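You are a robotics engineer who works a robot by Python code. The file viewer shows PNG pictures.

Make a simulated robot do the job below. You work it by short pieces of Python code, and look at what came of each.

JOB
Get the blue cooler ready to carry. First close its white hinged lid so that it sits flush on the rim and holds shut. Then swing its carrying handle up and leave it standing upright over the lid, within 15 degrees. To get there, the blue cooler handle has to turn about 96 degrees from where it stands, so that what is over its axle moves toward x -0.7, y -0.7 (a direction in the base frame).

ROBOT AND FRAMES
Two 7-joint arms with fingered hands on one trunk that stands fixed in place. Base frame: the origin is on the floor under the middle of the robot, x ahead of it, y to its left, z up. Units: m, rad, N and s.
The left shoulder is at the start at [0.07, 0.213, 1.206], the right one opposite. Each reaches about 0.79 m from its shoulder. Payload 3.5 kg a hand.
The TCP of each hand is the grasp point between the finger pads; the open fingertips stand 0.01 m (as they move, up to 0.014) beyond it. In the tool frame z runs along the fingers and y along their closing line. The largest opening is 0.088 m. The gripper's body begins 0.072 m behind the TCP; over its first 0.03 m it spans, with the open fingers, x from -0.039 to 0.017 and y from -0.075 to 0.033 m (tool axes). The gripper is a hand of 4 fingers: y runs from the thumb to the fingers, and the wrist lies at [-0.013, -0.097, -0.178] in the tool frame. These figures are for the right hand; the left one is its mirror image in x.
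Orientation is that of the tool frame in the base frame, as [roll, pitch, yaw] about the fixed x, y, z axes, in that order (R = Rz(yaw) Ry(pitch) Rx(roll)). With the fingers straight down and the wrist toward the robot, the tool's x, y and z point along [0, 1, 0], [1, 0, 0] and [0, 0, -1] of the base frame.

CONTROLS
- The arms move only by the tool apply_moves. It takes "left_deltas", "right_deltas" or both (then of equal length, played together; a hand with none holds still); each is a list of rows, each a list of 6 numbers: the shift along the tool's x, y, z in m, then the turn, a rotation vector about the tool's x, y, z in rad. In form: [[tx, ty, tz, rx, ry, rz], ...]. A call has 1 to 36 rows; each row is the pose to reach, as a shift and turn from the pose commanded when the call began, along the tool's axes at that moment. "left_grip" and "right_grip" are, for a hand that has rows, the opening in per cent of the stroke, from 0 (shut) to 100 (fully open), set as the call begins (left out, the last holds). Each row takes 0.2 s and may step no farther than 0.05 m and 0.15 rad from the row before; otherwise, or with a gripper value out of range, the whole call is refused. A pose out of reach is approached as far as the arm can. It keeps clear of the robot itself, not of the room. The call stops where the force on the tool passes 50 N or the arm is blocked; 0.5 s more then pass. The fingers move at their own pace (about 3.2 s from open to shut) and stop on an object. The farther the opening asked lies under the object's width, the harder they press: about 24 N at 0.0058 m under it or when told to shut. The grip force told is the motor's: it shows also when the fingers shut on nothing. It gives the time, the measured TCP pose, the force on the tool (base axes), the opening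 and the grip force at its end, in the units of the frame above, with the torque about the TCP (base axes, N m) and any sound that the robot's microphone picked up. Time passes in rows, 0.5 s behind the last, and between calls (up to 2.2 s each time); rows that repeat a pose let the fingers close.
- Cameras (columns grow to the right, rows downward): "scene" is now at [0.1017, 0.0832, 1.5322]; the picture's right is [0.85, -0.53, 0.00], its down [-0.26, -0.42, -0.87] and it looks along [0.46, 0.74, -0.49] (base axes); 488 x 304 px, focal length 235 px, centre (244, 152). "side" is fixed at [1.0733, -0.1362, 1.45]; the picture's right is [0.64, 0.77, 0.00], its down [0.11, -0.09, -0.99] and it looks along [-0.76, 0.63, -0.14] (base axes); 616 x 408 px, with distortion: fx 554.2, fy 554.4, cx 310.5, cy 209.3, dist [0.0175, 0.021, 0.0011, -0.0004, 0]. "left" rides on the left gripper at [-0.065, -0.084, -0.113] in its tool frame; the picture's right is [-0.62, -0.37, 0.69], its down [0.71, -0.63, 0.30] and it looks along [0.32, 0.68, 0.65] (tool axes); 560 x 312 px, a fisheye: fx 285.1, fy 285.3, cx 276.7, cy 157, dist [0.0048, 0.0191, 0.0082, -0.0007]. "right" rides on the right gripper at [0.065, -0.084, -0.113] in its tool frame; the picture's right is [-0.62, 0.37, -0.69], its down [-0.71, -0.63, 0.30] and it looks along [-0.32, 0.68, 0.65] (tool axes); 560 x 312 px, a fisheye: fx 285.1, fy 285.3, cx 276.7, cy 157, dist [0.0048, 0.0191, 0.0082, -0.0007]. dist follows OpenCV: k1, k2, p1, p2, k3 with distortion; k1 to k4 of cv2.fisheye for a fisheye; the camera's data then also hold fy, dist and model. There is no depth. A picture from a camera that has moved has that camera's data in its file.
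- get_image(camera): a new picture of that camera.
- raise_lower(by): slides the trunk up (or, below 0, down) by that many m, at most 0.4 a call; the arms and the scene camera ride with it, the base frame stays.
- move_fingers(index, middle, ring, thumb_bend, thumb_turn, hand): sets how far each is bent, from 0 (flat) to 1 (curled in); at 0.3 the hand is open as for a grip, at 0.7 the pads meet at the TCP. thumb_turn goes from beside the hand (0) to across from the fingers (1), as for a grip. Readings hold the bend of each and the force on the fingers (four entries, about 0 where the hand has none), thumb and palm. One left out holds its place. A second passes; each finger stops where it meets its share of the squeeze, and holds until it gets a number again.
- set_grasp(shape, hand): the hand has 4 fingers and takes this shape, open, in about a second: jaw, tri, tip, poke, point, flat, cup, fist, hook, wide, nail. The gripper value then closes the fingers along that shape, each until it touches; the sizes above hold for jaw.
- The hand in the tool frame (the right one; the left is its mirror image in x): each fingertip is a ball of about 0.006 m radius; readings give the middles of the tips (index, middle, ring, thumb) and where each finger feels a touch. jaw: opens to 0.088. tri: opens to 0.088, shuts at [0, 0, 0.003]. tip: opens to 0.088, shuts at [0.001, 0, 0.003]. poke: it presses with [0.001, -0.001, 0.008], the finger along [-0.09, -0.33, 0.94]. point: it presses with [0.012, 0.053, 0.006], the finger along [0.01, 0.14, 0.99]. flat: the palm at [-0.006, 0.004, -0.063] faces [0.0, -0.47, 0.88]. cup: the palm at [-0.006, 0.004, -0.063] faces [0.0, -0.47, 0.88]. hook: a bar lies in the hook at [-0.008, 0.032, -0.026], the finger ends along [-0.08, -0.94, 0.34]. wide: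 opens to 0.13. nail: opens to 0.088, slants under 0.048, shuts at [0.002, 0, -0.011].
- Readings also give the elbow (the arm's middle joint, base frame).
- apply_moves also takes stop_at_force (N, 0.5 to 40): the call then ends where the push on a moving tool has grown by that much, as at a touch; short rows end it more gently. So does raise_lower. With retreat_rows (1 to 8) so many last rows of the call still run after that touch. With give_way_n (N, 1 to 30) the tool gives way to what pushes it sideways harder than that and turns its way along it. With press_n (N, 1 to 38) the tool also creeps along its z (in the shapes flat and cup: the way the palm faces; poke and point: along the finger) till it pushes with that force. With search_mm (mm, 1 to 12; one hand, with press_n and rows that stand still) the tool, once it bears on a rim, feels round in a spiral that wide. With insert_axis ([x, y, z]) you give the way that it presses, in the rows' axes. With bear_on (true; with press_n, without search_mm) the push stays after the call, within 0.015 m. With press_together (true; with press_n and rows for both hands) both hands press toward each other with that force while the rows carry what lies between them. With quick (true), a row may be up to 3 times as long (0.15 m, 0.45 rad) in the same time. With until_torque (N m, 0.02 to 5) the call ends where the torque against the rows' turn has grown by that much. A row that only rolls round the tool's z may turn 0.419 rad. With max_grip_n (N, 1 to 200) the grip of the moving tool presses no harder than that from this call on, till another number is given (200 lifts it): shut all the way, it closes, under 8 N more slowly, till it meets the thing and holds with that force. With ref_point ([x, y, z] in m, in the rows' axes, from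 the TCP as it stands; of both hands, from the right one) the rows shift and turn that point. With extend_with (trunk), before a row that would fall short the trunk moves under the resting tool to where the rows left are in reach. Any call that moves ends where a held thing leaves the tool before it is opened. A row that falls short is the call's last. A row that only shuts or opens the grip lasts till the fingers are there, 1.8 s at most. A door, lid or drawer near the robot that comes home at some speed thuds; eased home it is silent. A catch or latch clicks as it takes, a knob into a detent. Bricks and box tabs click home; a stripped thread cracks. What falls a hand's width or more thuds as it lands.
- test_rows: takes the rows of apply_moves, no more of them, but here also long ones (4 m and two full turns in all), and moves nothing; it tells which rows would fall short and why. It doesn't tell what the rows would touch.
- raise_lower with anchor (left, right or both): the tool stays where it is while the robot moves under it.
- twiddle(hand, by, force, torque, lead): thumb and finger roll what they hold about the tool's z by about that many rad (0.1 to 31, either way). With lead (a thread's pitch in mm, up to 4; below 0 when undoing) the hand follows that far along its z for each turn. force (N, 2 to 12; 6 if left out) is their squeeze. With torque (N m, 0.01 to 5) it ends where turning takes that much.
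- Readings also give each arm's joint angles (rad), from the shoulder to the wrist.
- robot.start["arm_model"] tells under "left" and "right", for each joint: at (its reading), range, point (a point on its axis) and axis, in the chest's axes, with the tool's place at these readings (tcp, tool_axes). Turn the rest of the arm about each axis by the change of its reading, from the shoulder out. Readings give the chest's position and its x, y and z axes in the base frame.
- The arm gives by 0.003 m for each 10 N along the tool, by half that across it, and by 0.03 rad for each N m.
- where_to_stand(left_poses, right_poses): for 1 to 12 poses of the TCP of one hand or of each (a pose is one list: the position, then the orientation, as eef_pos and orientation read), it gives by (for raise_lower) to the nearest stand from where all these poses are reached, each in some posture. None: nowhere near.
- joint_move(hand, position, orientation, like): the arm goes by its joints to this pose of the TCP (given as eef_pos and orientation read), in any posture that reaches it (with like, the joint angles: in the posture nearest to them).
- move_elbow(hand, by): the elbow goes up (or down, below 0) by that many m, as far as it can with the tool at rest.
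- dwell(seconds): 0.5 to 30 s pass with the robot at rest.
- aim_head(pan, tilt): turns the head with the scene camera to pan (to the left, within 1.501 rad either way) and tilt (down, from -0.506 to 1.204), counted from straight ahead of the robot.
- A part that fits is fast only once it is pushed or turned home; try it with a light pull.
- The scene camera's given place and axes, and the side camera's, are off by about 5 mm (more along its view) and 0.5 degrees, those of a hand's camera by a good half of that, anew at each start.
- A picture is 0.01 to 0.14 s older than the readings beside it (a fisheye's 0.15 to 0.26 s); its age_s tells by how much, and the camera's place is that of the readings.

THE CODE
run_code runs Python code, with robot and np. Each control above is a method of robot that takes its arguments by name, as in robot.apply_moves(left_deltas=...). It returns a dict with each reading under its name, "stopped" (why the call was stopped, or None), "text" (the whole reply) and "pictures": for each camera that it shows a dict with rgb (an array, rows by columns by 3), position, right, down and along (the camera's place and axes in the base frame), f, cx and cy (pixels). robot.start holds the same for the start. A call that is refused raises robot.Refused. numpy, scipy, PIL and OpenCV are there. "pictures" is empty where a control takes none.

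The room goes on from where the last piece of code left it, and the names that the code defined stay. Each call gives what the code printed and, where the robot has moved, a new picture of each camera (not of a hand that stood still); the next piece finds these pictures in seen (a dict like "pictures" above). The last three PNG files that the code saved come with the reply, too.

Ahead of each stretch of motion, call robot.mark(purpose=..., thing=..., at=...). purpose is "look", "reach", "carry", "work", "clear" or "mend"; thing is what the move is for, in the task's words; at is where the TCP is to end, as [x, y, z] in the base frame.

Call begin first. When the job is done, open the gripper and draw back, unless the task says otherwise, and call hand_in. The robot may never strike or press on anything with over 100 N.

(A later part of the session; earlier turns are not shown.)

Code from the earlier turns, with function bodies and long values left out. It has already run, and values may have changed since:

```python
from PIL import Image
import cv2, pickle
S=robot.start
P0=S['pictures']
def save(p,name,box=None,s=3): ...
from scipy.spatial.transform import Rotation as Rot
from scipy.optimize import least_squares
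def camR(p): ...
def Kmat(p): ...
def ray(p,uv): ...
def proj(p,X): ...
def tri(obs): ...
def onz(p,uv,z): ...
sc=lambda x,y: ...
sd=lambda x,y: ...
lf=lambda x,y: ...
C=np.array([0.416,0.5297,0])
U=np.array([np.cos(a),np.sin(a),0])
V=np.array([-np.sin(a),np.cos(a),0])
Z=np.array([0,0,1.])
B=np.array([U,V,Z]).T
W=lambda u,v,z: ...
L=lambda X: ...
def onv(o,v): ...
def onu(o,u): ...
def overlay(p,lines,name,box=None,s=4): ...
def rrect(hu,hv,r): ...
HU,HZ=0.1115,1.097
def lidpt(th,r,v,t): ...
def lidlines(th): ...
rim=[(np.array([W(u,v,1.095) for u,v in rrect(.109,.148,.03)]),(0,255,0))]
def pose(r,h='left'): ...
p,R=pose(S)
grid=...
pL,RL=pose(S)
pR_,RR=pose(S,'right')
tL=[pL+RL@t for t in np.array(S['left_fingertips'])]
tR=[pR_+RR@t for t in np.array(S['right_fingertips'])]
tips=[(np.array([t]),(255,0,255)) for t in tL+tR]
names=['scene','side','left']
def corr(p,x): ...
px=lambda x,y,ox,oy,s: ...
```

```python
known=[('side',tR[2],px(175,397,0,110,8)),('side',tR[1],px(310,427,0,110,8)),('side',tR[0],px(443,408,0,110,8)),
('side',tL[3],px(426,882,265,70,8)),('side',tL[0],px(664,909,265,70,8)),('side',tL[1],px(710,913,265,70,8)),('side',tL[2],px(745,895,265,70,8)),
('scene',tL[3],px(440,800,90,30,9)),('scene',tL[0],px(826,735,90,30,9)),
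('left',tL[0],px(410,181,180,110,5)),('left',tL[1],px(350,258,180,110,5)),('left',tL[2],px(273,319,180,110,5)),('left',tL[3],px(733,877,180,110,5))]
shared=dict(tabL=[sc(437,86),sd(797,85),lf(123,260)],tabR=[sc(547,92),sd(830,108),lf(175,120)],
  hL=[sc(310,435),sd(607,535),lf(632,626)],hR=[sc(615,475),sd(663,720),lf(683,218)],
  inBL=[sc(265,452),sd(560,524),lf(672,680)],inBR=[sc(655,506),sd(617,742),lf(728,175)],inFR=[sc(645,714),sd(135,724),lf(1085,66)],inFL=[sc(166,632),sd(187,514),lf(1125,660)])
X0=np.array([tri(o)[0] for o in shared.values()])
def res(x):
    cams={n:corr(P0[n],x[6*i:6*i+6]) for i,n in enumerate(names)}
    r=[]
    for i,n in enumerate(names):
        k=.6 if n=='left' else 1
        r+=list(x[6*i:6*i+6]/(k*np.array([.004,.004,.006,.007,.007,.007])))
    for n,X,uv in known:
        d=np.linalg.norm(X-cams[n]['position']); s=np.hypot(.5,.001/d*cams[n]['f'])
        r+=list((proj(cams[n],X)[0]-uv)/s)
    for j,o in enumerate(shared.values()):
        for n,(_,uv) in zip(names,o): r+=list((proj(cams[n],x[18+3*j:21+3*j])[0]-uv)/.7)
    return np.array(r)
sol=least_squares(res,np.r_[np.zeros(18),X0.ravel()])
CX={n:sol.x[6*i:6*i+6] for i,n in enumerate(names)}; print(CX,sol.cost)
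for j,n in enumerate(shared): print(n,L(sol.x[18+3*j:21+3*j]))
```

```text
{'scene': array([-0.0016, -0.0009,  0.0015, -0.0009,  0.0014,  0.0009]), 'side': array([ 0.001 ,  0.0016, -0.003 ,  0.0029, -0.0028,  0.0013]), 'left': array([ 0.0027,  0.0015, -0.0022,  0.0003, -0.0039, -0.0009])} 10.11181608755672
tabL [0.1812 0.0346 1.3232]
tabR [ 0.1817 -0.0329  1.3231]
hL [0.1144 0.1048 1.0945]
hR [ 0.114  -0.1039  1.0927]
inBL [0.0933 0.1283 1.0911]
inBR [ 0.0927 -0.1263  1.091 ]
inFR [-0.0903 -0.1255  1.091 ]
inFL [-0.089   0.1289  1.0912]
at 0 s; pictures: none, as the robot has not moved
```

```python
C=C+0.002*U+0.001*V; HU,HZ=0.112,1.093; RIM=1.091
def cam(p,n): return corr(p,CX[n]) if n in CX else p
AM=S['arm_model']['left']; q0=np.array(AM['at']); QR=np.array(AM['range'])
def fk(q,ch=None):
    ch=np.array(S['chest position']) if ch is None else ch; A=np.array(S['chest axes']).T
    R=np.eye(3);t=np.zeros(3);pts=[]
    for i in range(7):
        p=np.array(AM['point'][i]);ax=np.array(AM['axis'][i]);ax=ax/np.linalg.norm(ax)
        pts.append(ch+A@(R@p+t))
        Ri=Rot.from_rotvec(ax*(q[i]-q0[i])).as_matrix(); t=R@(p-Ri@p)+t; R=R@Ri
    return ch+A@(R@AM['tcp']+t),A@R@np.array(AM['tool_axes']).T,np.array(pts)
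def ik(p,R,qi,ch=None,w=.01):
    def f(q):
        a,b,_=fk(q,ch); return np.r_[(a-p)*10,Rot.from_matrix(b@R.T).as_rotvec()*2,w*(q-qi),.002*(q-QR.mean(1))]
    s=least_squares(f,np.clip(qi,QR[:,0]+.011,QR[:,1]-.011),bounds=(QR[:,0]+.01,QR[:,1]-.01)); return s.x,np.linalg.norm(s.fun[:3])/10,np.linalg.norm(s.fun[3:6])/2
def lidR(th):
    th=np.radians(th); r=-np.cos(th)*U+np.sin(th)*Z; t=np.sin(th)*U+np.cos(th)*Z; return r,t
rv=lambda ax,deg:Rot.from_rotvec(np.array(ax)*np.radians(deg)).as_matrix()
def handR(th,de,ps):
    r,t=lidR(th); R=np.array([V,t,-r]).T
    return rv(t,-ps)@R@rv([1,0,0],-de)
def chain(pts,rs,n=6):
    o=[]
    for i in range(len(pts)-1):
        for s in np.linspace(0,1,n): o.append(np.r_[(1-s)*np.array(pts[i])+s*np.array(pts[i+1]),(1-s)*rs[i]+s*rs[i+1]])
    return np.array(o)
TH=chain([[0,-.05,.001],[0,-.044,-.015],[0,-.036,-.038],[0,-.026,-.06],[0,-.02,-.078]],[.006,.007,.008,.013,.012])
FI=np.vstack([chain([[x,.05,z],[x*.7+k*.3,.048,z-.014],[x*.5+k*.5,.044,z-.032],[k,.024,-.064]],[.006,.007,.0075,.008]) for x,k,z in [(-.005,-.012,.002),(.009,.009,.003),(.023,.03,0)]])
PA=np.vstack([chain([[x,.02,-.066],[x,-.05,-.1]],[.011,.014]) for x in (-.008,.01,.028)])
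def sdbox(P,hu,hv,rc,z0,z1,f):
    q=np.abs(P[:,:2])-[hu-rc,hv-rc]; d=np.linalg.norm(np.maximum(q,0),axis=1)+np.minimum(q.max(1),0)-rc
    w=np.c_[d+f,P[:,2]-z1+f]; top=np.linalg.norm(np.maximum(w,0),axis=1)+np.minimum(w.max(1),0)-f
    w=np.c_[d,z0-P[:,2]]; bot=np.linalg.norm(np.maximum(w,0),axis=1)+np.minimum(w.max(1),0)
    return np.maximum(top,bot)
def sdlid(X,th):
    r,t=lidR(th); D=X-W(HU,0,HZ); P=np.c_[HU-D@r,D@V,D@t]
    return np.minimum(sdbox(P,.11,.148,.03,0,.044,.008),sdbox(P+[.115,0,0],.011,.034,.002,.003,.011,.001))
def clr(G,p,R,th): return (sdlid(p+G[:,:3]@R.T,th)-G[:,3]).min()
q=q0.copy()
plan=[]
for th in [105,95,85,75,60,45,30,20,10,0]:
    de=np.interp(th,[0,60,105],[-42,0,25]); ps=np.interp(th,[0,60,105],[38,20,10]); rr=np.interp(th,[0,60,105],[.207,.207,.187])
    R=handR(th,de,ps)
    ts=np.arange(-.01,.05,.0005); vv=np.interp(th,[0,105],[-.01,-.005])
    c=np.array([[clr(G,lidpt(th,rr,vv,t),R,th) for G in (TH,FI,PA)] for t in ts]); ok=ts[(c>0).all(1)]
    t=ok.mean() if len(ok) else .02; p=lidpt(th,rr,vv,t); q,e1,e2=ik(p,R,q); pts=fk(q)[2]
    r_,t_=lidR(th); tp=(p+np.array(S['left_fingertips'])@R.T-W(HU,0,HZ))
    print(th,ok[[0,-1]] if len(ok) else None,'tips r',tp@r_,'q',q.round(2),round(e1,4),'el',L(pts[3]).round(2),'wr',L(pts[5]).round(2))
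```

```text
105 [0.0175 0.037 ] tips r [0.206  0.2036 0.2037 0.1659] q [-0.65  2.56  2.56  0.69 -0.1  -0.79  0.19] 0.0011 el [-0.23  0.03  1.38] wr [0.06 0.03 1.42]
95 [0.0135 0.034 ] tips r [0.2061 0.2031 0.2028 0.1749] q [-0.39  2.56  2.56  0.99 -0.06 -0.62  0.05] 0.0133 el [-0.27  0.07  1.42] wr [0.03 0.06 1.42]
85 [0.01  0.032] tips r [0.2061 0.2025 0.2017 0.184 ] q [-0.08  2.56  2.56  1.38  0.04 -0.35 -0.12] 0.0162 el [-0.32  0.12  1.44] wr [-0.02  0.08  1.4 ]
75 [0.0075 0.031 ] tips r [0.2061 0.202  0.2006 0.1931] q [ 0.16  2.56  2.56  1.66  0.14 -0.14 -0.22] 0.0132 el [-0.35  0.16  1.44] wr [-0.07  0.08  1.39]
60 [0.0045 0.0325] tips r [0.2063 0.2013 0.1991 0.2067] q [ 0.42  2.56  2.56  1.97  0.25  0.09 -0.31] 0.0031 el [-0.4   0.2   1.43] wr [-0.14  0.07  1.37]
45 [0.0025 0.0275] tips r [0.1986 0.1925 0.1892 0.215 ] q [ 0.63  2.56  2.38  2.22  0.13  0.23 -0.48] 0.0 el [-0.43  0.23  1.41] wr [-0.19  0.08  1.33]
30 [0.0045 0.023 ] tips r [0.1919 0.1848 0.1802 0.2224] q [ 0.84  2.51  2.09  2.39 -0.08  0.31 -0.84] 0.0 el [-0.44  0.27  1.37] wr [-0.22  0.1   1.27]
20 [0.0075 0.0195] tips r [0.1882 0.1804 0.1749 0.2266] q [ 0.96  2.46  1.85  2.45 -0.23  0.3  -1.14] 0.0 el [-0.44  0.29  1.33] wr [-0.23  0.11  1.23]
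10 [0.011 0.015] tips r [0.1851 0.1767 0.1704 0.2302] q [ 1.07  2.41  1.6   2.47 -0.38  0.24 -1.46] 0.0 el [-0.44  0.3   1.3 ] wr [-0.24  0.12  1.19]
0 None tips r [0.1827 0.1737 0.1665 0.2332] q [ 1.13  2.35  1.41  2.45 -0.48  0.17 -1.71] 0.0 el [-0.43  0.31  1.28] wr [-0.24  0.12  1.16]
at 0 s; pictures: none, as the robot has not moved
```

```python
def lidpose(th):
    de=np.interp(th,[0,60,105],[-38,0,25]); ps=np.interp(th,[0,60,105],[42,22,10]); rr=np.interp(th,[0,60,105],[.208,.205,.185])
    t=np.interp(th,[0,30,60,85,105],[.0135,.0135,.018,.021,.027]); vv=np.interp(th,[0,105],[-.01,-.005])
    return lidpt(th,rr,vv,t),handR(th,de,ps)
AU,AZ=0.0,1.051
def hpt(al,r,v,tg=0):
    a=np.radians(al); return W(AU+r*np.sin(a)+tg*np.cos(a),v,AZ+r*np.cos(a)-tg*np.sin(a))
def sideR(pitch,yaw=0):
    f=np.cos(np.radians(pitch))*U-np.sin(np.radians(pitch))*Z; n=-V
    y=.882*f-.471*n; z=.471*f+.882*n; R=np.array([np.cross(y,z),y,z]).T
    u_,_,vt=np.linalg.svd(R); return u_@vt@rv([1,0,0],yaw)
def hpose(al):
    R=sideR(np.interp(al,[0,96],[5,40]),10); return hpt(al,.15,.137,.018)-R@[-.005,.006,.003],R
def rows(cur,poses):
    p,R=cur; return [list(R.T@(a-p))+list(Rot.from_matrix(R.T@b).as_rotvec()) for a,b in poses]
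for qs in [q0,np.array([1.7,1.,.6,.7,0,0,0.])]:
    q=qs.copy()
    for nm,(p,R) in [(th,lidpose(th)) for th in [105,95,85,75,60,45,30,20,10,0]]+[(('h',al),hpose(al)) for al in [0,30,60,96,75,50,25,0]]:
        q,e1,e2=ik(p,R,q); pts=fk(q)[2]
        print(nm,q.round(2),round(e1,4),'el',L(pts[3]).round(2),'wr',L(pts[5]).round(2))
p1,R1=lidpose(105); pre=(p1+.06*Z,R1)
r=robot.test_rows(left_deltas=rows(pose(S),[pre]+[lidpose(th) for th in [105,95,85,75,60,45,30,20,10,0]])); print(r['text'])
```

```text
105 [-0.64  2.56  2.56  0.7  -0.1  -0.78  0.19] 0.0015 el [-0.23  0.03  1.38] wr [0.06 0.03 1.42]
95 [-0.38  2.56  2.56  1.01 -0.06 -0.61  0.06] 0.0127 el [-0.27  0.07  1.42] wr [0.03 0.06 1.42]
85 [-0.08  2.56  2.56  1.39  0.04 -0.34 -0.11] 0.0149 el [-0.32  0.12  1.44] wr [-0.03  0.08  1.4 ]
75 [ 0.15  2.56  2.56  1.66  0.13 -0.14 -0.2 ] 0.0111 el [-0.35  0.15  1.44] wr [-0.07  0.08  1.39]
60 [ 0.41  2.56  2.55  1.97  0.24  0.08 -0.29] 0.0 el [-0.4   0.2   1.43] wr [-0.14  0.07  1.37]
45 [ 0.65  2.54  2.33  2.22  0.06  0.23 -0.51] 0.0 el [-0.43  0.24  1.4 ] wr [-0.19  0.09  1.32]
30 [ 0.87  2.49  2.    2.38 -0.19  0.28 -0.91] 0.0 el [-0.44  0.28  1.36] wr [-0.22  0.11  1.26]
20 [ 0.99  2.44  1.75  2.43 -0.35  0.23 -1.23] 0.0 el [-0.44  0.29  1.32] wr [-0.23  0.12  1.22]
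10 [ 1.08  2.38  1.5   2.43 -0.5   0.14 -1.52] 0.0 el [-0.43  0.3   1.3 ] wr [-0.24  0.13  1.18]
0 [ 1.14  2.31  1.3   2.39 -0.62  0.03 -1.78] 0.0 el [-0.42  0.31  1.27] wr [-0.24  0.13  1.14]
('h', 0) [ 1.47  2.32  1.55  1.76 -0.05 -0.38  0.07] 0.0 el [-0.43  0.32  1.22] wr [-0.14  0.28  1.2 ]
('h', 30) [ 1.37  2.06  1.63  1.44  0.1  -0.47  0.17] 0.0 el [-0.35  0.29  1.23] wr [-0.06  0.28  1.2 ]
('h', 60) [ 1.31  1.83  1.61  1.1   0.19 -0.6   0.21] 0.0 el [-0.29  0.26  1.22] wr [-0.01  0.28  1.16]
('h', 96) [ 1.27  1.64  1.38  0.85  0.08 -0.75  0.4 ] 0.0 el [-0.26  0.23  1.2 ] wr [0.02 0.28 1.1 ]
('h', 75) [ 1.26  1.73  1.56  0.97  0.17 -0.67  0.27] 0.0 el [-0.27  0.24  1.21] wr [0.01 0.28 1.14]
('h', 50) [ 1.29  1.91  1.64  1.21  0.14 -0.56  0.22] 0.0 el [-0.31  0.27  1.23] wr [-0.02  0.28  1.18]
('h', 25) [ 1.36  2.11  1.63  1.49  0.05 -0.45  0.18] 0.0 el [-0.37  0.3   1.23] wr [-0.07  0.28  1.2 ]
('h', 0) [ 1.44  2.32  1.54  1.76 -0.09 -0.38  0.09] 0.0 el [-0.43  0.31  1.23] wr [-0.14  0.28  1.2 ]
105 [ 2.49  0.67 -0.11  0.62  0.54 -0.73 -0.39] 0.0 el [-0.22  0.04  1.37] wr [0.06 0.03 1.42]
95 [ 2.84  0.69 -0.15  1.05  0.57 -0.45 -0.38] 0.0 el [-0.27  0.09  1.41] wr [0.01 0.04 1.42]
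85 [ 2.96  1.11  0.59  1.22  1.15  0.11 -0.81] 0.0 el [-0.25  0.17  1.35] wr [-0.03  0.05  1.42]
75 [ 2.96  1.35  0.93  1.47  1.35  0.37 -0.84] 0.0 el [-0.25  0.2   1.29] wr [-0.08  0.06  1.4 ]
60 [ 2.22  1.61  1.88  1.85  1.46  0.47 -0.78] 0.0002 el [-0.26  0.23  1.22] wr [-0.14  0.07  1.37]
45 [ 2.25  1.87  1.81  2.17  1.28  0.39 -0.81] 0.0 el [-0.3   0.26  1.17] wr [-0.19  0.09  1.32]
30 [ 2.32  2.17  1.66  2.37  1.02  0.32 -1.06] 0.0 el [-0.36  0.28  1.11] wr [-0.22  0.11  1.26]
20 [ 2.35  2.35  1.54  2.42  0.85  0.25 -1.32] 0.0 el [-0.4   0.28  1.07] wr [-0.23  0.12  1.22]
10 [ 2.35  2.51  1.41  2.43  0.71  0.15 -1.61] 0.0 el [-0.44  0.27  1.05] wr [-0.24  0.13  1.18]
0 [ 2.11  2.56  1.25  2.4   0.34  0.02 -1.87] 0.0 el [-0.47  0.29  1.08] wr [-0.24  0.13  1.14]
('h', 0) [ 2.25  2.3   1.61  1.71  0.8  -0.26 -0.34] 0.0 el [-0.4   0.29  1.1 ] wr [-0.14  0.28  1.2 ]
('h', 30) [ 2.15  2.04  1.52  1.36  0.8  -0.32 -0.29] 0.0 el [-0.34  0.28  1.15] wr [-0.06  0.28  1.2 ]
('h', 60) [ 2.07  1.81  1.32  1.    0.72 -0.49 -0.22] 0.0 el [-0.29  0.25  1.18] wr [-0.01  0.28  1.16]
('h', 96) [ 1.99  1.65  0.87  0.81  0.37 -0.73  0.15] 0.0 el [-0.26  0.23  1.19] wr [0.02 0.28 1.1 ]
('h', 75) [ 1.94  1.72  1.2   0.89  0.57 -0.62 -0.07] 0.0 el [-0.27  0.24  1.19] wr [0.01 0.28 1.14]
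('h', 50) [ 1.91  1.88  1.47  1.14  0.63 -0.47 -0.16] 0.0 el [-0.31  0.27  1.18] wr [-0.02  0.28  1.18]
('h', 25) [ 1.92  2.08  1.57  1.45  0.59 -0.37 -0.16] 0.0 el [-0.36  0.29  1.17] wr [-0.07  0.28  1.2 ]
('h', 0) [ 1.96  2.31  1.59  1.74  0.5  -0.33 -0.19] 0.0 el [-0.42  0.31  1.14] wr [-0.14  0.28  1.2 ]
left hand would fall short: row 1, 3, 4, 5, 6, 7, 8, 9, 10, 11 (row 1: joint 3 at its end (1 is at the shoulder); short by 0.007 m and 0.017 rad; another posture of the arm reaches the last pose; with extend_with the robot looks for a place from which the rows are in reach)
left fingertips at the last pose, as now bent (base frame): [[0.388, 0.453, 1.144], [0.388, 0.467, 1.144], [0.385, 0.48, 1.146], [0.326, 0.454, 1.066]]
at 0 s; pictures: scene, side
```

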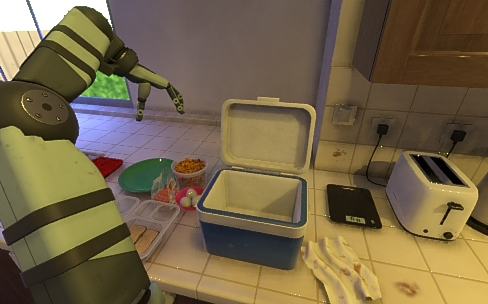

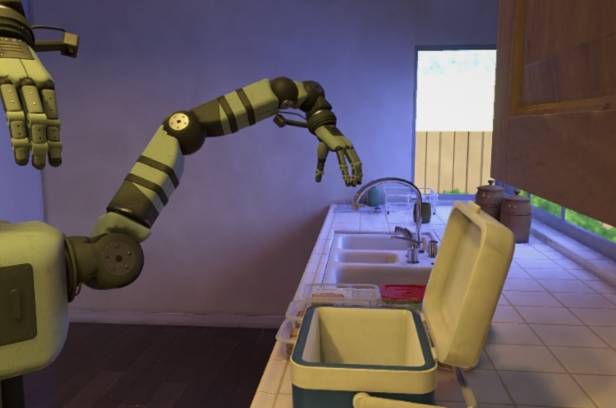

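```python
import time
PT=np.array(AM['point']);AX=np.array(AM['axis']);AX/=np.linalg.norm(AX,axis=1)[:,None]
KK=np.array([[[0,-a[2],a[1]],[a[2],0,-a[0]],[-a[1],a[0],0]] for a in AX]);K2=KK@KK
CA=np.array(S['chest axes']).T;CH0=np.array(S['chest position']);TA=np.array(AM['tool_axes']).T;TC=np.array(AM['tcp'])
def fkj(q,ch):
    R=CA.copy();t=ch.copy();pts=np.zeros((7,3));axs=np.zeros((7,3))
    for i in range(7):
        pts[i]=R@PT[i]+t;axs[i]=R@AX[i];d=q[i]-q0[i]
        R=R@(np.eye(3)+np.sin(d)*KK[i]+(1-np.cos(d))*K2[i]);t=pts[i]-R@PT[i]
    p=R@TC+t
    return p,R@TA,pts,np.r_[np.cross(axs,p-pts).T,axs.T]
def ik2(p,R,q,ch,n=40):
    q=q.copy()
    for _ in range(n):
        a,b,pts,J=fkj(q,ch); e=np.r_[p-a,.3*Rot.from_matrix(R@b.T).as_rotvec()]; J[3:]*=.3
        if np.linalg.norm(e)<2e-4: return q,True,pts
        dq=J.T@np.linalg.solve(J@J.T+1e-4*np.eye(6),e); q=np.clip(q+dq*min(1,.4/np.abs(dq).max()),QR[:,0],QR[:,1])
    return q,False,pts
rng=np.random.default_rng(0)
def allsol(p,R,ch,n=80):
    o=[]
    for _ in range(n):
        q,ok,pts=ik2(p,R,rng.uniform(QR[:,0],QR[:,1]),ch)
        if ok:
            d=pts[5]-pts[1];d/=np.linalg.norm(d);e=pts[3]-pts[1];up=Z-d*d[2];up/=np.linalg.norm(up)
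            o.append((np.degrees(np.arctan2(e@np.cross(up,d),e@up))%360,q,pts))
    return sorted(o,key=lambda t:t[0])
for th in [105,80,50,0]:
    print(th); last=-99
    for sw,q,pts in allsol(*lidpose(th),CH0,150):
        if sw-last>12: print('  ',round(sw),q.round(2),L(pts[3]).round(2)); last=sw
```

```text
105
   2 [-0.75  2.56  2.2   0.55 -0.65 -0.72  0.71] [-0.22  0.03  1.37]
   24 [-0.82  2.49  2.13  0.35 -0.82 -0.73  0.91] [-0.21  0.04  1.35]
   36 [-1.    2.32 -0.7   0.06  0.82  1.01 -2.21] [-0.21  0.05  1.34]
   56 [ 2.1   0.84  2.49  0.14  0.84  1.05 -2.19] [-0.2   0.05  1.33]
   77 [ 2.05  0.86  2.57  0.21  0.85  1.1  -2.19] [-0.2   0.05  1.32]
   112 [ 2.2   0.78 -0.78  0.03 -0.8  -0.95  0.91] [-0.19  0.06  1.3 ]
   259 [ 2.13  0.64  0.14  0.03  0.8  -0.95 -0.7 ] [-0.19 -0.01  1.31]
   298 [-1.15  2.52  0.14  0.2  -0.85  1.09  2.4 ] [-0.2   0.    1.33]
   323 [ 2.28  0.67  0.2   0.25  0.84 -0.77 -0.74] [-0.2   0.01  1.34]
   339 [ 2.32  0.68  0.19  0.31  0.83 -0.75 -0.72] [-0.21  0.01  1.34]
   360 [ 2.43  0.56 -0.86  0.63 -0.51 -0.73  0.57] [-0.23  0.02  1.37]
80
   4 [ 2.94  0.3  -0.84  1.53 -0.26 -0.23  0.2 ] [-0.34  0.04  1.47]
   86 [-0.06  1.95 -2.57  1.36  1.19  0.19 -0.79] [-0.26  0.19  1.33]
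   99 [ 2.77  1.29  1.09  1.31  1.34  0.35 -0.9 ] [-0.24  0.18  1.3 ]
   203 [ 1.33  0.56 -2.46  1.48  0.72  1.81 -2.63] [-0.18 -0.03  1.17]
   286 [ 2.07  0.18 -2.05  1.28 -1.44  0.48  1.02] [-0.24 -0.09  1.36]
   300 [ 2.21  0.14 -1.83  1.33 -1.29  0.29  0.91] [-0.26 -0.09  1.39]
   318 [ 2.41  0.11 -1.56  1.4  -1.07  0.08  0.75] [-0.29 -0.07  1.42]
   336 [ 2.62  0.14 -1.28  1.46 -0.8  -0.08  0.56] [-0.32 -0.04  1.45]
   349 [ 2.77  0.19 -1.07  1.5  -0.56 -0.17  0.4 ] [-0.33 -0.    1.47]
50
   49 [ 0.55  2.57  2.4   2.15  0.1   0.18 -0.41] [-0.42  0.22  1.42]
   66 [ 0.77  2.36  2.49  2.14  0.41  0.2  -0.51] [-0.4   0.26  1.36]
   82 [ 0.99  2.17  2.52  2.13  0.69  0.24 -0.6 ] [-0.37  0.28  1.31]
   98 [ 1.33  1.96  2.44  2.11  0.99  0.31 -0.69] [-0.33  0.28  1.25]
   113 [ 1.86  1.82  2.13  2.09  1.24  0.38 -0.76] [-0.3   0.26  1.21]
   126 [ 2.72  1.77  1.46  2.06  1.46  0.45 -0.8 ] [-0.27  0.24  1.18]
   206 [ 0.96  0.46 -2.5   2.13 -0.58  1.99  2.58] [-0.21 -0.03  1.08]
   223 [ 1.14  0.26 -2.28  2.15 -0.03  1.97  2.76] [-0.22 -0.1   1.11]
   322 [ 2.48  0.03 -1.66  2.06 -1.47  0.45  0.05] [-0.32 -0.08  1.44]
   342 [ 2.77  0.04 -1.4   2.1  -1.12  0.34 -0.03] [-0.36 -0.03  1.48]
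   355 [ 2.97  0.09 -1.24  2.12 -0.89  0.28 -0.09] [-0.39  0.02  1.49]
0
   24 [ 0.06  2.22  1.62  2.37 -1.47  0.1  -1.72] [-0.3   0.21  1.36]
   40 [ 0.49  2.23  1.48  2.38 -1.15  0.07 -1.73] [-0.35  0.25  1.34]
   53 [ 0.84  2.26  1.37  2.39 -0.87  0.05 -1.76] [-0.39  0.29  1.31]
   65 [ 1.14  2.31  1.3   2.39 -0.62  0.03 -1.78] [-0.42  0.31  1.27]
   78 [ 1.43  2.37  1.25  2.4  -0.36  0.03 -1.8 ] [-0.45  0.32  1.22]
   105 [ 1.99  2.52  1.24  2.4   0.21  0.02 -1.86] [-0.47  0.3   1.11]
   119 [-0.88  0.54 -1.87  2.4   0.51  0.03 -1.88] [-0.47  0.27  1.05]
   151 [-0.31  0.42 -1.74  2.38  1.16  0.07 -1.94] [-0.42  0.18  0.96]
   166 [-0.04  0.39 -1.66  2.37  1.47  0.1  -1.96] [-0.38  0.13  0.94]
at 0 s; pictures: none, as the robot has not moved
```

```python
def fitlid(th,de,ps,rtip):
    R=handR(th,de,ps); r_,t_=lidR(th)
    rr=rtip; vv=-(R@[0,-.045,-.005])@V+0.008
    ts=np.arange(-.01,.05,.0005)
    c=np.array([[clr(G,lidpt(th,rr,vv,t),R,th) for G in (TH,FI,PA)] for t in ts]); i=c[:,:2].min(1).argmax()
    return lidpt(th,rr,vv,ts[i]),R,ts[i],c[i]
ths=[105,95,85,75,60,45,30,20,10,0]
for ps0,ps1,ps2 in [(30,35,42),(42,42,42),(50,50,45)]:
    PP=[]
    for th in ths:
        p,R,t,c=fitlid(th,np.interp(th,[0,60,105],[-38,0,22]),np.interp(th,[0,60,105],[ps2,ps1,ps0]),np.interp(th,[0,60,105],[.209,.205,.195]))
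        PP.append((p,R))
        if ps0==42: r_,t_=lidR(th); print(th,round(t,4),c,(p+np.array(S['left_fingertips'])@R.T-W(HU,0,HZ))@r_,L(p+R@[.013,-.097,-.178]))
    r=robot.test_rows(left_deltas=rows(pose(S),[(PP[0][0]+.06*Z,PP[0][1])]+PP)); print(ps0,r['text'])
```

```text
30 left hand would fall short: row 1, 2 (row 1: joint 3 at its end (1 is at the shoulder); short by 0.065 m and 0.209 rad; another posture of the arm reaches the last pose; with extend_with the robot looks for a place from which the rows are in reach)
left fingertips at the last pose, as now bent (base frame): [[0.389, 0.45, 1.142], [0.39, 0.464, 1.142], [0.387, 0.478, 1.144], [0.327, 0.451, 1.065]]
105 0.0395 [-0.0039 -0.0042 -0.0057] [0.2102 0.2009 0.1934 0.1811] [0.0718 0.112  1.3957]
95 0.0355 [-0.0014 -0.0018 -0.0033] [0.2095 0.2001 0.1927 0.1863] [0.0284 0.1181 1.3952]
85 0.0325 [ 0.0008  0.0009 -0.0011] [0.2086 0.1992 0.1918 0.1915] [-0.0142  0.1234  1.3879]
75 0.0275 [0.0022 0.0019 0.0007] [0.2078 0.1983 0.1909 0.1969] [-0.0578  0.128   1.3736]
60 0.021 [0.0034 0.0034 0.0029] [0.2064 0.1969 0.1895 0.2049] [-0.1181  0.1334  1.3396]
45 0.0145 [0.003  0.0033 0.0022] [0.2014 0.1918 0.1844 0.212 ] [-0.1648  0.1376  1.2966]
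30 0.0085 [0.0028 0.0032 0.0014] [0.1966 0.187  0.1795 0.2189] [-0.201   0.1384  1.2445]
20 0.008 [0.0019 0.0019 0.0034] [0.1937 0.184  0.1764 0.2234] [-0.2175  0.1372  1.2092]
10 0.0105 [0.001  0.0015 0.0067] [0.1909 0.1812 0.1734 0.2277] [-0.229   0.1345  1.1749]
0 0.012 [-0.0005 -0.0004  0.0106] [0.1884 0.1786 0.1708 0.2317] [-0.2369  0.1303  1.1382]
42 left hand would fall short: row 1, 2 (row 1: joint 3 at its end (1 is at the shoulder); short by 0.084 m and 0.314 rad; another posture of the arm reaches the last pose; with extend_with the robot looks for a place from which the rows are in reach)
left fingertips at the last pose, as now bent (base frame): [[0.389, 0.45, 1.142], [0.39, 0.464, 1.142], [0.387, 0.478, 1.144], [0.327, 0.451, 1.065]]
50 left hand would fall short: row 1, 2 (row 1: joint 3 at its end (1 is at the shoulder); short by 0.087 m and 0.332 rad; another posture of the arm reaches the last pose; with extend_with the robot looks for a place from which the rows are in reach)
left fingertips at the last pose, as now bent (base frame): [[0.39, 0.447, 1.141], [0.391, 0.461, 1.141], [0.389, 0.475, 1.143], [0.328, 0.452, 1.064]]
at 0 s; pictures: scene, side
```

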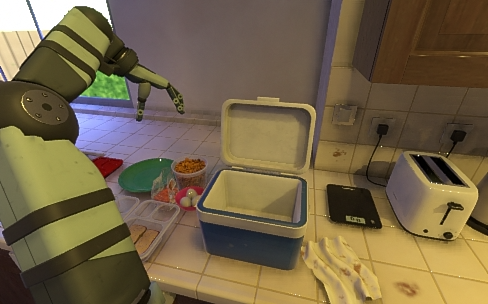

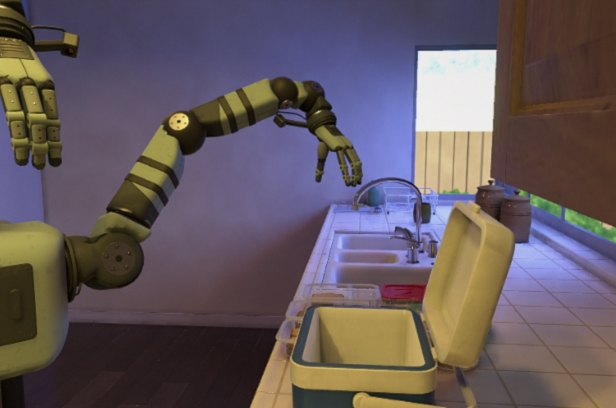

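```python
def fitlid(th,de,ps,rr,vth):
    R=handR(th,de,ps); vv=-(R@[0,-.045,-.005])@V+vth
    ts=np.arange(-.01,.05,.0005)
    c=np.array([[clr(G,lidpt(th,rr,vv,t),R,th) for G in (TH,FI,PA)] for t in ts]); i=c[:,:2].min(1).argmax()
    return lidpt(th,rr,vv,ts[i]),R,ts[i],c[i]
FT=np.array(S['left_fingertips'])
for de0,ps0 in [(32,15),(32,25)]:
    PP=[]
    for th in ths:
        p,R,t,c=fitlid(th,np.interp(th,[0,60,105],[-40,2,de0]),np.interp(th,[0,60,105],[42,32,ps0]),np.interp(th,[0,30,60,105],[.208,.205,.200,.180]),np.interp(th,[0,60,105],[.008,.018,.03]))
        PP.append((p,R))
        r_,t_=lidR(th); print(th,round(t,4),c,(p+FT@R.T-W(HU,0,HZ))@r_,L(p+R@[.013,-.097,-.178]))
    Rp=handR(105,de0+14,ps0); pre=(W(.20,.035,1.345)-Rp@FT[1],Rp)
    r=robot.test_rows(left_deltas=rows(pose(S),[pre]+PP)); print(ps0,r['text'],L(pre[0]),L(PP[0][0]))
```

```text
105 0.036 [-0.0001 -0.0002  0.0014] [0.2043 0.2008 0.1995 0.1543] [0.0468 0.0734 1.3929]
95 0.034 [0.0025 0.0026 0.0066] [0.2037 0.1992 0.1972 0.164 ] [0.0082 0.0828 1.3965]
85 0.03 [0.0041 0.004  0.0088] [0.203  0.1976 0.1947 0.1739] [-0.0335  0.0932  1.3924]
75 0.027 [0.0054 0.0052 0.0095] [0.2024 0.1961 0.1924 0.1838] [-0.0736  0.1039  1.3803]
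60 0.0215 [0.006  0.006  0.0089] [0.2019 0.1943 0.1892 0.1983] [-0.1293  0.1197  1.3476]
45 0.015 [0.005  0.005  0.0065] [0.1972 0.1891 0.1833 0.2084] [-0.1756  0.1275  1.3033]
30 0.009 [0.0041 0.0045 0.0041] [0.1933 0.1846 0.1781 0.2178] [-0.2094  0.132   1.25  ]
20 0.0085 [0.0021 0.0021 0.0049] [0.1905 0.1814 0.1745 0.2229] [-0.2227  0.1329  1.2141]
10 0.0105 [0.0005 0.0008 0.0073] [0.1882 0.1788 0.1714 0.2276] [-0.2308  0.1318  1.1799]
0 0.012 [-0.0019 -0.0016  0.0111] [0.1864 0.1767 0.1688 0.2317] [-0.235   0.1287  1.1451]
15 left hand would fall short: row 1, 2 (row 1: joint 2, 3 at its end (1 is at the shoulder); short by 0.064 m and 0.227 rad; another posture of the arm reaches the last pose; with extend_with the robot looks for a place from which the rows are in reach)
left fingertips at the last pose, as now bent (base frame): [[0.392, 0.45, 1.141], [0.392, 0.464, 1.141], [0.389, 0.478, 1.143], [0.327, 0.452, 1.066]] [0.1569 0.0176 1.3252] [0.1934 0.0351 1.2575]
105 0.0415 [-0.0056 -0.0056 -0.0066] [0.2037 0.1979 0.1942 0.1559] [0.05   0.0921 1.3837]
95 0.0375 [-0.0013 -0.0017 -0.0005] [0.2034 0.1971 0.1932 0.1652] [0.011  0.0989 1.3883]
85 0.0325 [0.001  0.001  0.0035] [0.2029 0.1963 0.1921 0.1746] [-0.0304  0.1055  1.3858]
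75 0.0285 [0.0036 0.0038 0.0062] [0.2025 0.1955 0.1909 0.1841] [-0.0709  0.1117  1.376 ]
60 0.0215 [0.006  0.006  0.0089] [0.2019 0.1943 0.1892 0.1983] [-0.1293  0.1197  1.3476]
45 0.015 [0.005  0.005  0.0065] [0.1972 0.1891 0.1833 0.2084] [-0.1756  0.1275  1.3033]
30 0.009 [0.0041 0.0045 0.0041] [0.1933 0.1846 0.1781 0.2178] [-0.2094  0.132   1.25  ]
20 0.0085 [0.0021 0.0021 0.0049] [0.1905 0.1814 0.1745 0.2229] [-0.2227  0.1329  1.2141]
10 0.0105 [0.0005 0.0008 0.0073] [0.1882 0.1788 0.1714 0.2276] [-0.2308  0.1318  1.1799]
0 0.012 [-0.0019 -0.0016  0.0111] [0.1864 0.1767 0.1688 0.2317] [-0.235   0.1287  1.1451]
25 left hand would fall short: row 1 (row 1: joint 2, 3 at its end (1 is at the shoulder); short by 0.053 m and 0.209 rad; another posture of the arm reaches the last pose; with extend_with the robot looks for a place from which the rows are in reach)
left fingertips at the last pose, as now bent (base frame): [[0.392, 0.45, 1.141], [0.392, 0.464, 1.141], [0.389, 0.478, 1.143], [0.327, 0.452, 1.066]] [0.1578 0.0126 1.3286] [0.1987 0.0383 1.2561]
at 0 s; pictures: scene, side
```

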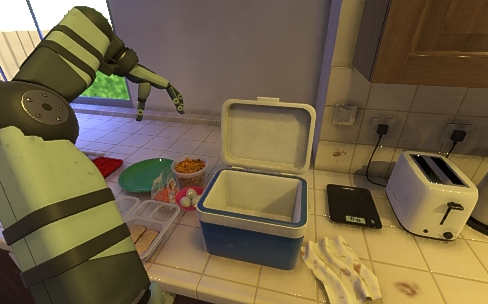

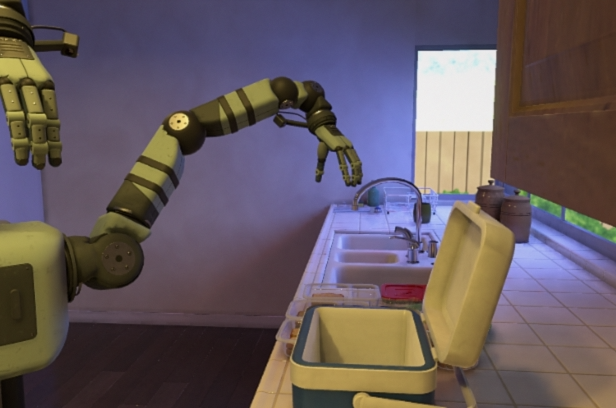

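```python
for de0,ps0,v0 in [(32,20,.085),(30,25,.06)]:
    PP=[]
    for th in ths:
        p,R,t,c=fitlid(th,np.interp(th,[0,60,105],[-40,2,de0]),np.interp(th,[0,60,105],[42,32,ps0]),np.interp(th,[0,30,60,105],[.209,.205,.200,.182]),np.interp(th,[0,45,105],[.008,.02,v0]))
        PP.append((p,R))
        r_,t_=lidR(th); print(th,round(t,4),c,(p+FT@R.T-W(HU,0,HZ))@r_,L(p+R@[.013,-.097,-.178]))
    Rp=handR(105,de0+10,ps0); pre=(W(.20,v0+.01,1.34)-Rp@FT[1],Rp)
    r=robot.test_rows(left_deltas=rows(pose(S),[pre]+PP)); print(ps0,r['text'],L(pre[0]),L(PP[0][0]))
    for nm,ps in [('pre',pre),(105,PP[0]),(85,PP[2]),(60,PP[4])]:
        print(nm); last=-99
        for sw,q,pts in allsol(*ps,CH0,200):
            if sw-last>8 and sw<180 and abs(q[6])<2: print('  ',round(sw),q.round(2),L(pts[3]).round(2)); last=sw
```

```text
105 0.0335 [0.0024 0.0021 0.0054] [0.2061 0.2014 0.1989 0.157 ] [0.044  0.138  1.3919]
95 0.034 [0.0026 0.0023 0.0068] [0.2051 0.1998 0.1968 0.1661] [0.008  0.1378 1.3944]
85 0.031 [0.0032 0.0033 0.0075] [0.2041 0.1981 0.1945 0.1754] [-0.0323  0.1381  1.3903]
75 0.0275 [0.005  0.0048 0.0085] [0.2031 0.1965 0.1923 0.1846] [-0.0726  0.1383  1.3788]
60 0.024 [0.0078 0.0079 0.0093] [0.2019 0.1943 0.1892 0.1983] [-0.1271  0.1379  1.3488]
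45 0.0165 [0.006  0.0064 0.007 ] [0.1972 0.1891 0.1833 0.2084] [-0.1745  0.132   1.3044]
30 0.009 [0.0048 0.0045 0.0041] [0.1933 0.1846 0.1781 0.2178] [-0.2094  0.135   1.25  ]
20 0.009 [0.0024 0.0026 0.0055] [0.1908 0.1818 0.1749 0.2232] [-0.2229  0.1349  1.2147]
10 0.0105 [0.001  0.0008 0.0078] [0.1889 0.1795 0.172  0.2282] [-0.2314  0.1328  1.1801]
0 0.0125 [-0.0012 -0.0011  0.012 ] [0.1874 0.1777 0.1698 0.2327] [-0.236   0.1287  1.1456]
20 every row is in reach
left fingertips at the last pose, as now bent (base frame): [[0.391, 0.449, 1.142], [0.392, 0.463, 1.142], [0.389, 0.477, 1.144], [0.327, 0.451, 1.066]] [0.1558 0.0759 1.3248] [0.1915 0.0917 1.2601]
pre
   0 [ 2.82  0.43 -1.    1.19 -0.35 -0.28  0.37] [-0.3   0.06  1.45]
   11 [ 2.92  0.49 -0.84  1.21 -0.13 -0.31  0.19] [-0.31  0.08  1.45]
   23 [-0.12  2.56  2.5   1.21  0.12 -0.32 -0.03] [-0.31  0.11  1.44]
   82 [-0.14  2.   -2.57  0.99  1.06  0.16 -0.95] [-0.25  0.18  1.34]
   92 [ 2.87  1.2   0.89  0.96  1.14  0.3  -1.07] [-0.24  0.17  1.32]
   106 [-0.57  1.88 -1.72  0.91  1.22  0.5  -1.23] [-0.23  0.17  1.3 ]
   115 [-0.81  1.87 -1.32  0.89  1.25  0.65 -1.33] [-0.22  0.16  1.29]
   126 [-1.05  1.89 -0.92  0.88  1.27  0.79 -1.44] [-0.21  0.15  1.28]
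   136 [ 1.91  1.22  2.56  0.88  1.27  0.93 -1.54] [-0.21  0.14  1.27]
105
   0 [-0.74  2.4   1.75  0.47 -0.98 -0.28  1.06] [-0.22  0.08  1.35]
   8 [-0.48  2.44  2.26  0.82 -0.4  -0.54  0.37] [-0.24  0.09  1.38]
   17 [ 2.74  0.74 -0.68  0.86 -0.12 -0.57  0.11] [-0.25  0.1   1.39]
   30 [ 2.81  0.85 -0.34  0.84  0.31 -0.55 -0.29] [-0.25  0.12  1.38]
   40 [ 2.78  0.94 -0.01  0.74  0.63 -0.48 -0.61] [-0.24  0.13  1.36]
   56 [ 2.25  1.06  2.05  0.19  1.06  0.61 -1.88] [-0.21  0.11  1.32]
   69 [-0.93  2.06 -1.01  0.24  1.06  0.67 -1.89] [-0.21  0.11  1.32]
   82 [-0.97  2.04 -0.92  0.28  1.05  0.72 -1.91] [-0.21  0.12  1.31]
   94 [-1.02  2.03 -0.81  0.32  1.04  0.78 -1.93] [-0.21  0.12  1.3 ]
   114 [-1.14  2.02 -0.58  0.39  1.02  0.9  -2.  ] [-0.2   0.12  1.29]
85
   2 [ 2.86  0.45 -1.12  1.34 -0.62 -0.18  0.36] [-0.3   0.07  1.45]
   25 [-0.02  2.55  2.33  1.39 -0.17 -0.28  0.02] [-0.32  0.13  1.44]
   34 [ 0.07  2.47  2.44  1.39  0.02 -0.28 -0.12] [-0.32  0.16  1.43]
   43 [ 0.15  2.39  2.55  1.39  0.2  -0.27 -0.25] [-0.32  0.18  1.41]
   109 [-0.16  1.71 -2.17  1.16  1.23  0.3  -1.11] [-0.25  0.21  1.27]
   118 [ 2.32  1.45  1.78  1.13  1.31  0.43 -1.19] [-0.24  0.2   1.25]
   127 [ 1.78  1.41  2.47  1.1   1.37  0.55 -1.27] [-0.22  0.18  1.24]
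60
   51 [ 0.54  2.5   2.29  1.9  -0.04 -0.03 -0.37] [-0.4   0.23  1.41]
   64 [ 0.71  2.37  2.36  1.9   0.2  -0.02 -0.48] [-0.39  0.26  1.37]
   73 [ 0.84  2.28  2.4   1.89  0.36 -0.   -0.56] [-0.39  0.27  1.34]
   93 [ 1.19  2.06  2.41  1.87  0.73  0.07 -0.73] [-0.35  0.29  1.27]
   104 [ 1.45  1.95  2.34  1.85  0.92  0.13 -0.82] [-0.33  0.28  1.24]
   112 [ 1.72  1.87  2.21  1.83  1.06  0.19 -0.88] [-0.31  0.27  1.21]
   121 [-1.03  1.33 -1.19  1.81  1.2   0.26 -0.94] [-0.29  0.26  1.19]
   130 [-0.49  1.35 -1.59  1.78  1.34  0.34 -0.99] [-0.27  0.24  1.17]
105 0.04 [-0.0032 -0.0035 -0.0035] [0.2043 0.1985 0.1948 0.1593] [0.054  0.1241 1.3904]
95 0.036 [-0.0004 -0.0005  0.0016] [0.2038 0.1976 0.1936 0.1678] [0.0133 0.1264 1.3937]
85 0.0315 [0.0019 0.0018 0.0046] [0.2032 0.1966 0.1924 0.1765] [-0.0291  0.1285  1.3896]
75 0.028 [0.0041 0.0042 0.0068] [0.2026 0.1956 0.1911 0.1853] [-0.0701  0.1302  1.3782]
60 0.024 [0.0078 0.0079 0.0093] [0.2019 0.1943 0.1892 0.1983] [-0.1271  0.1317  1.3488]
45 0.0165 [0.006  0.0064 0.007 ] [0.1972 0.1891 0.1833 0.2084] [-0.1745  0.132   1.3044]
30 0.009 [0.0048 0.0045 0.0041] [0.1933 0.1846 0.1781 0.2178] [-0.2094  0.135   1.25  ]
20 0.009 [0.0024 0.0026 0.0055] [0.1908 0.1818 0.1749 0.2232] [-0.2229  0.1349  1.2147]
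10 0.0105 [0.001  0.0008 0.0078] [0.1889 0.1795 0.172  0.2282] [-0.2314  0.1328  1.1801]
0 0.0125 [-0.0012 -0.0011  0.012 ] [0.1874 0.1777 0.1698 0.2327] [-0.236   0.1287  1.1456]
25 every row is in reach
left fingertips at the last pose, as now bent (base frame): [[0.391, 0.449, 1.142], [0.392, 0.463, 1.142], [0.389, 0.477, 1.144], [0.327, 0.451, 1.066]] [0.1556 0.0493 1.3279] [0.1977 0.0677 1.2584]
pre
   0 [ 2.8   0.41 -0.97  1.18 -0.35 -0.32  0.49] [-0.3   0.05  1.45]
   9 [ 2.89  0.47 -0.81  1.2  -0.15 -0.35  0.32] [-0.3   0.07  1.45]
   23 [-0.15  2.56  2.57  1.19  0.15 -0.35  0.06] [-0.3   0.1   1.44]
   77 [-0.2   2.06 -2.57  0.98  1.05  0.1  -0.81] [-0.25  0.16  1.35]
   86 [ 2.83  1.14  0.84  0.94  1.13  0.22 -0.92] [-0.24  0.16  1.34]
   96 [ 2.66  1.19  1.21  0.9   1.2   0.38 -1.04] [-0.23  0.16  1.32]
   110 [-0.78  1.93 -1.4   0.86  1.27  0.6  -1.19] [-0.22  0.15  1.3 ]
   121 [ 2.15  1.2   2.13  0.84  1.29  0.76 -1.3 ] [-0.21  0.14  1.29]
   129 [-1.13  1.96 -0.74  0.84  1.3   0.88 -1.38] [-0.21  0.13  1.28]
105
   2 [ 2.4   0.91  0.61  0.28  0.94 -0.48 -0.95] [-0.21  0.07  1.33]
   11 [ 2.6   0.73 -0.81  0.74 -0.41 -0.59  0.48] [-0.23  0.08  1.37]
   19 [-0.45  2.37  2.57  0.8  -0.08 -0.62  0.16] [-0.24  0.1   1.38]
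   28 [ 2.72  0.84 -0.31  0.78  0.26 -0.61 -0.16] [-0.24  0.11  1.37]
   37 [ 2.64  0.94  0.17  0.62  0.69 -0.52 -0.6 ] [-0.23  0.11  1.35]
85
   0 [ 2.83  0.44 -1.12  1.33 -0.67 -0.17  0.44] [-0.3   0.06  1.45]
   9 [ 2.93  0.49 -1.    1.36 -0.5  -0.22  0.32] [-0.31  0.09  1.45]
   24 [-0.05  2.55  2.34  1.38 -0.2  -0.28  0.09] [-0.32  0.13  1.44]
   36 [ 0.07  2.45  2.5   1.39  0.05 -0.29 -0.1 ] [-0.32  0.16  1.42]
   100 [ 0.07  1.78 -2.57  1.2   1.13  0.16 -0.97] [-0.25  0.21  1.28]
   109 [ 2.85  1.42  1.09  1.16  1.22  0.28 -1.06] [-0.24  0.2   1.27]
   118 [ 2.22  1.44  1.88  1.13  1.31  0.41 -1.14] [-0.23  0.19  1.25]
   127 [ 1.78  1.4   2.46  1.1   1.37  0.53 -1.22] [-0.22  0.18  1.24]
60
   51 [ 0.53  2.49  2.31  1.91 -0.03 -0.01 -0.37] [-0.4   0.23  1.41]
   60 [ 0.65  2.4   2.36  1.91  0.14 -0.01 -0.44] [-0.4   0.25  1.38]
   69 [ 0.78  2.31  2.4   1.9   0.3   0.   -0.52] [-0.39  0.27  1.35]
   77 [ 0.9   2.22  2.43  1.9   0.46  0.02 -0.59] [-0.38  0.28  1.33]
   95 [ 1.22  2.02  2.42  1.87  0.78  0.1  -0.74] [-0.34  0.28  1.26]
   109 [ 1.58  1.89  2.28  1.84  1.    0.18 -0.84] [-0.32  0.28  1.22]
   118 [-1.15  1.33 -1.11  1.82  1.16  0.25 -0.91] [-0.3   0.26  1.2 ]
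   127 [ 2.5   1.78  1.66  1.8   1.29  0.32 -0.96] [-0.28  0.25  1.18]
   136 [-0.12  1.35 -1.87  1.78  1.42  0.4  -1.  ] [-0.26  0.23  1.17]
at 0 s; pictures: scene, side
```

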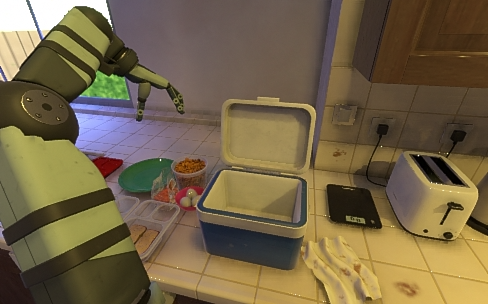

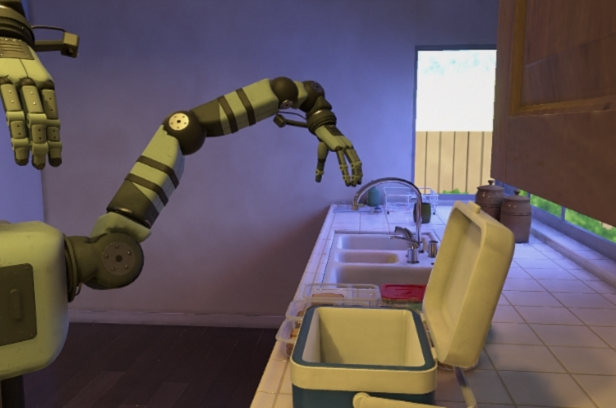

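```python
from scipy.spatial.transform import Slerp, RotationSpline
from scipy.interpolate import CubicSpline, PchipInterpolator
ths=[105,95,85,75,60,45,30,20,10,0]
PP=[]
for th in ths:
    p,R,t,c=fitlid(th,np.interp(th,[0,60,105],[-38,2,30]),np.interp(th,[0,60,105],[42,31,18]),np.interp(th,[0,30,60,105],[.209,.205,.200,.186]),np.interp(th,[0,50,105],[.006,.014,.075]))
    PP.append((p,R)); r_,t_=lidR(th); print(th,round(t,4),c,(p+FT@R.T-W(HU,0,HZ))@r_)
Rp=handR(105,40,18); pre=(W(.205,.088,1.338)-Rp@FT[1],Rp)
def path(keys,dl=.025,da=.08,ease=True,n=None):
    P=np.array([k[0] for k in keys]);Rs=Rot.from_matrix([k[1] for k in keys])
    s=np.r_[0,np.cumsum(np.maximum(np.linalg.norm(np.diff(P,axis=0),axis=1)/dl,(Rs[:-1].inv()*Rs[1:]).magnitude()/da))]
    n=n or int(np.ceil(s[-1]))+(1 if ease else 0); x=np.arange(1,n+1)/n
    if ease: x=.5*x+.5*(3*x**2-2*x**3)
    x=np.minimum(x*s[-1],s[-1])
    return list(zip(PchipInterpolator(s,P)(x),RotationSpline(s,Rs)(x).as_matrix()))
way=path([pose(S),pre],.03,.09); way2=path([pre,(.5*(pre[0]+PP[0][0])+.01*U+.003*Z,handR(105,35,18)),PP[0]],.012,.05)
ALL=np.vstack([TH,FI,PA])
print([round(clr(ALL,p,R,105),3) for p,R in way+way2])
t=robot.test_rows(left_deltas=rows(pose(S),way+way2+PP[1:]))['text']; print(t)
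def show(r):
    p,R=pose(r); print('t',r['time_s'],'stop',r['stopped'],'tcp',L(p),'F',B.T@r['left_contact_force'],'ff',r['left_finger forces'],'q',r['left_joint angles'],'chest',r['chest position'][2])
    for l in r['text'].split('\n'):
        if not l.startswith(('left_','right_','time_s','trunk','chest','head')) or 'touch' in l: print('  ',l)
CMD=pose(S)
def go(poses,**k):
    global CMD,last
    last=robot.apply_moves(left_deltas=rows(CMD,poses),**k); show(last)
    CMD=poses[-1] if not last['stopped'] else pose(last)
    print('  off',B.T@(pose(last)[0]-poses[-1][0]),Rot.from_matrix(pose(last)[1]@poses[-1][1].T).magnitude().round(3))
    return last
if t.startswith('every'):
    robot.mark(purpose='reach',thing='white hinged lid of the blue cooler',at=list(PP[0][0]))
    go(way)
```

```text
105 0.0335 [0.0033 0.0033 0.0075] [0.2088 0.2045 0.2025 0.1621]
95 0.032 [0.0046 0.0045 0.0101] [0.2072 0.2022 0.1996 0.1701]
85 0.029 [0.0054 0.0054 0.011 ] [0.2055 0.1998 0.1967 0.1782]
75 0.0265 [0.0066 0.0066 0.0111] [0.2039 0.1976 0.1937 0.1863]
60 0.0235 [0.0084 0.0081 0.0102] [0.2018 0.1944 0.1896 0.1983]
45 0.0145 [0.0048 0.0047 0.0071] [0.1975 0.1895 0.1839 0.2081]
30 0.009 [0.0043 0.0041 0.0044] [0.1938 0.1852 0.1789 0.2172]
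20 0.0085 [0.0028 0.0027 0.0049] [0.1915 0.1825 0.1757 0.2225]
10 0.0105 [0.0014 0.0016 0.0075] [0.1897 0.1803 0.173  0.2273]
0 0.012 [-0.0005 -0.0004  0.0106] [0.1884 0.1786 0.1708 0.2317]
[np.float64(0.175), np.float64(0.16), np.float64(0.142), np.float64(0.123), np.float64(0.103), np.float64(0.083), np.float64(0.063), np.float64(0.045), np.float64(0.032), np.float64(0.025), np.float64(0.027), np.float64(0.029), np.float64(0.031), np.float64(0.028), np.float64(0.023), np.float64(0.02), np.float64(0.014), np.float64(0.009), np.float64(0.005), np.float64(0.003)]
every row is in reach
left fingertips at the last pose, as now bent (base frame): [[0.391, 0.448, 1.142], [0.391, 0.462, 1.142], [0.388, 0.476, 1.144], [0.329, 0.45, 1.065]]
t 3.1 stop None tcp [0.1615 0.0693 1.3206] F [ 0.7096  0.5626 -0.1   ] ff [0.0, 0.0, 0.1, 0.0, 0.1, 0.0] q [-0.136, 2.531, 2.576, 1.162, 0.201, -0.361, -0.108] chest 1.2063
   left joints allow a turn about the tool's z of: [0.698, 0.0]
Traceback (most recent call last):
  File "code14", line 34, in <module>
    go(way)
    ~~^^^^^
  File "code14", line 30, in go
    print('  off',B.T@(pose(last)[0]-poses[-1][0]),Rot.from_matrix(pose(last)[1]@poses[-1][1].T).magnitude().round(3))
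                                                   ^^^^^^^^^^^^^^^^^^^^^^^^^^^^^^^^^^^^^^^^^^^^^^^^^^^^^^^^^^^^^^^
AttributeError: 'float' object has no attribute 'round'
at 3 s; pictures: scene, left, side
```

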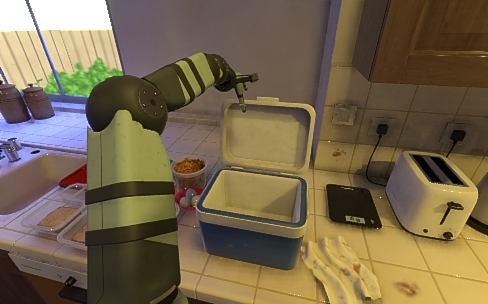

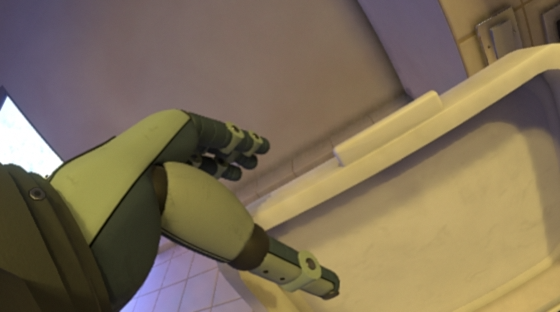

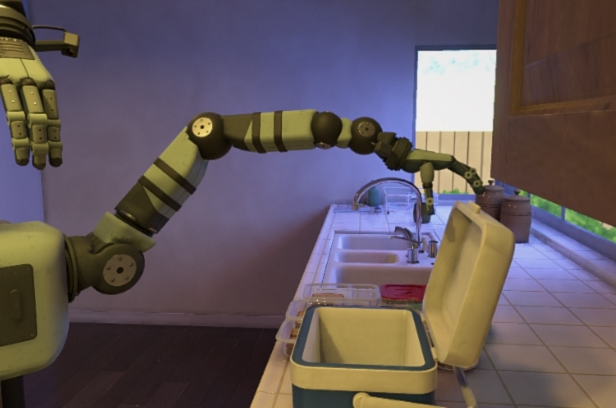

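```python
def go(poses,**k):
    global CMD,last
    last=robot.apply_moves(left_deltas=rows(CMD,poses),**k)
    CMD=poses[-1] if not last['stopped'] else pose(last)
    show(last)
    print('  off',B.T@(pose(last)[0]-poses[-1][0]),round(Rot.from_matrix(pose(last)[1]@poses[-1][1].T).magnitude(),3))
    return last
print(B.T@(pose(last)[0]-CMD[0]),Rot.from_matrix(pose(last)[1]@CMD[1].T).magnitude())
def tipl(r):
    p,R=pose(r); return [(np.array([p+R@t]),(255,0,255)) for t in np.array(r['left_fingertips'])]
rim=[(np.array([W(u,v,RIM) for u,v in rrect(.11,.148,.03)]),(0,255,0))]
overlay(cam(seen['side'],'side'),rim+lidlines(105)+tipl(last),'a.png',(270,130,550,408),4)
overlay(cam(seen['left'],'left'),lidlines(105)+tipl(last),'b.png',None,2)
print(robot.test_rows(left_deltas=rows(CMD,way2+PP[1:]))['text'])
```

```text
[ 0.0015 -0.001  -0.0031] 0.0009239947057365642
every row is in reach
left fingertips at the last pose, as now bent (base frame): [[0.391, 0.448, 1.142], [0.391, 0.462, 1.142], [0.388, 0.476, 1.144], [0.329, 0.45, 1.065]]
at 3 s; pictures: scene, side, a.png, b.png
```

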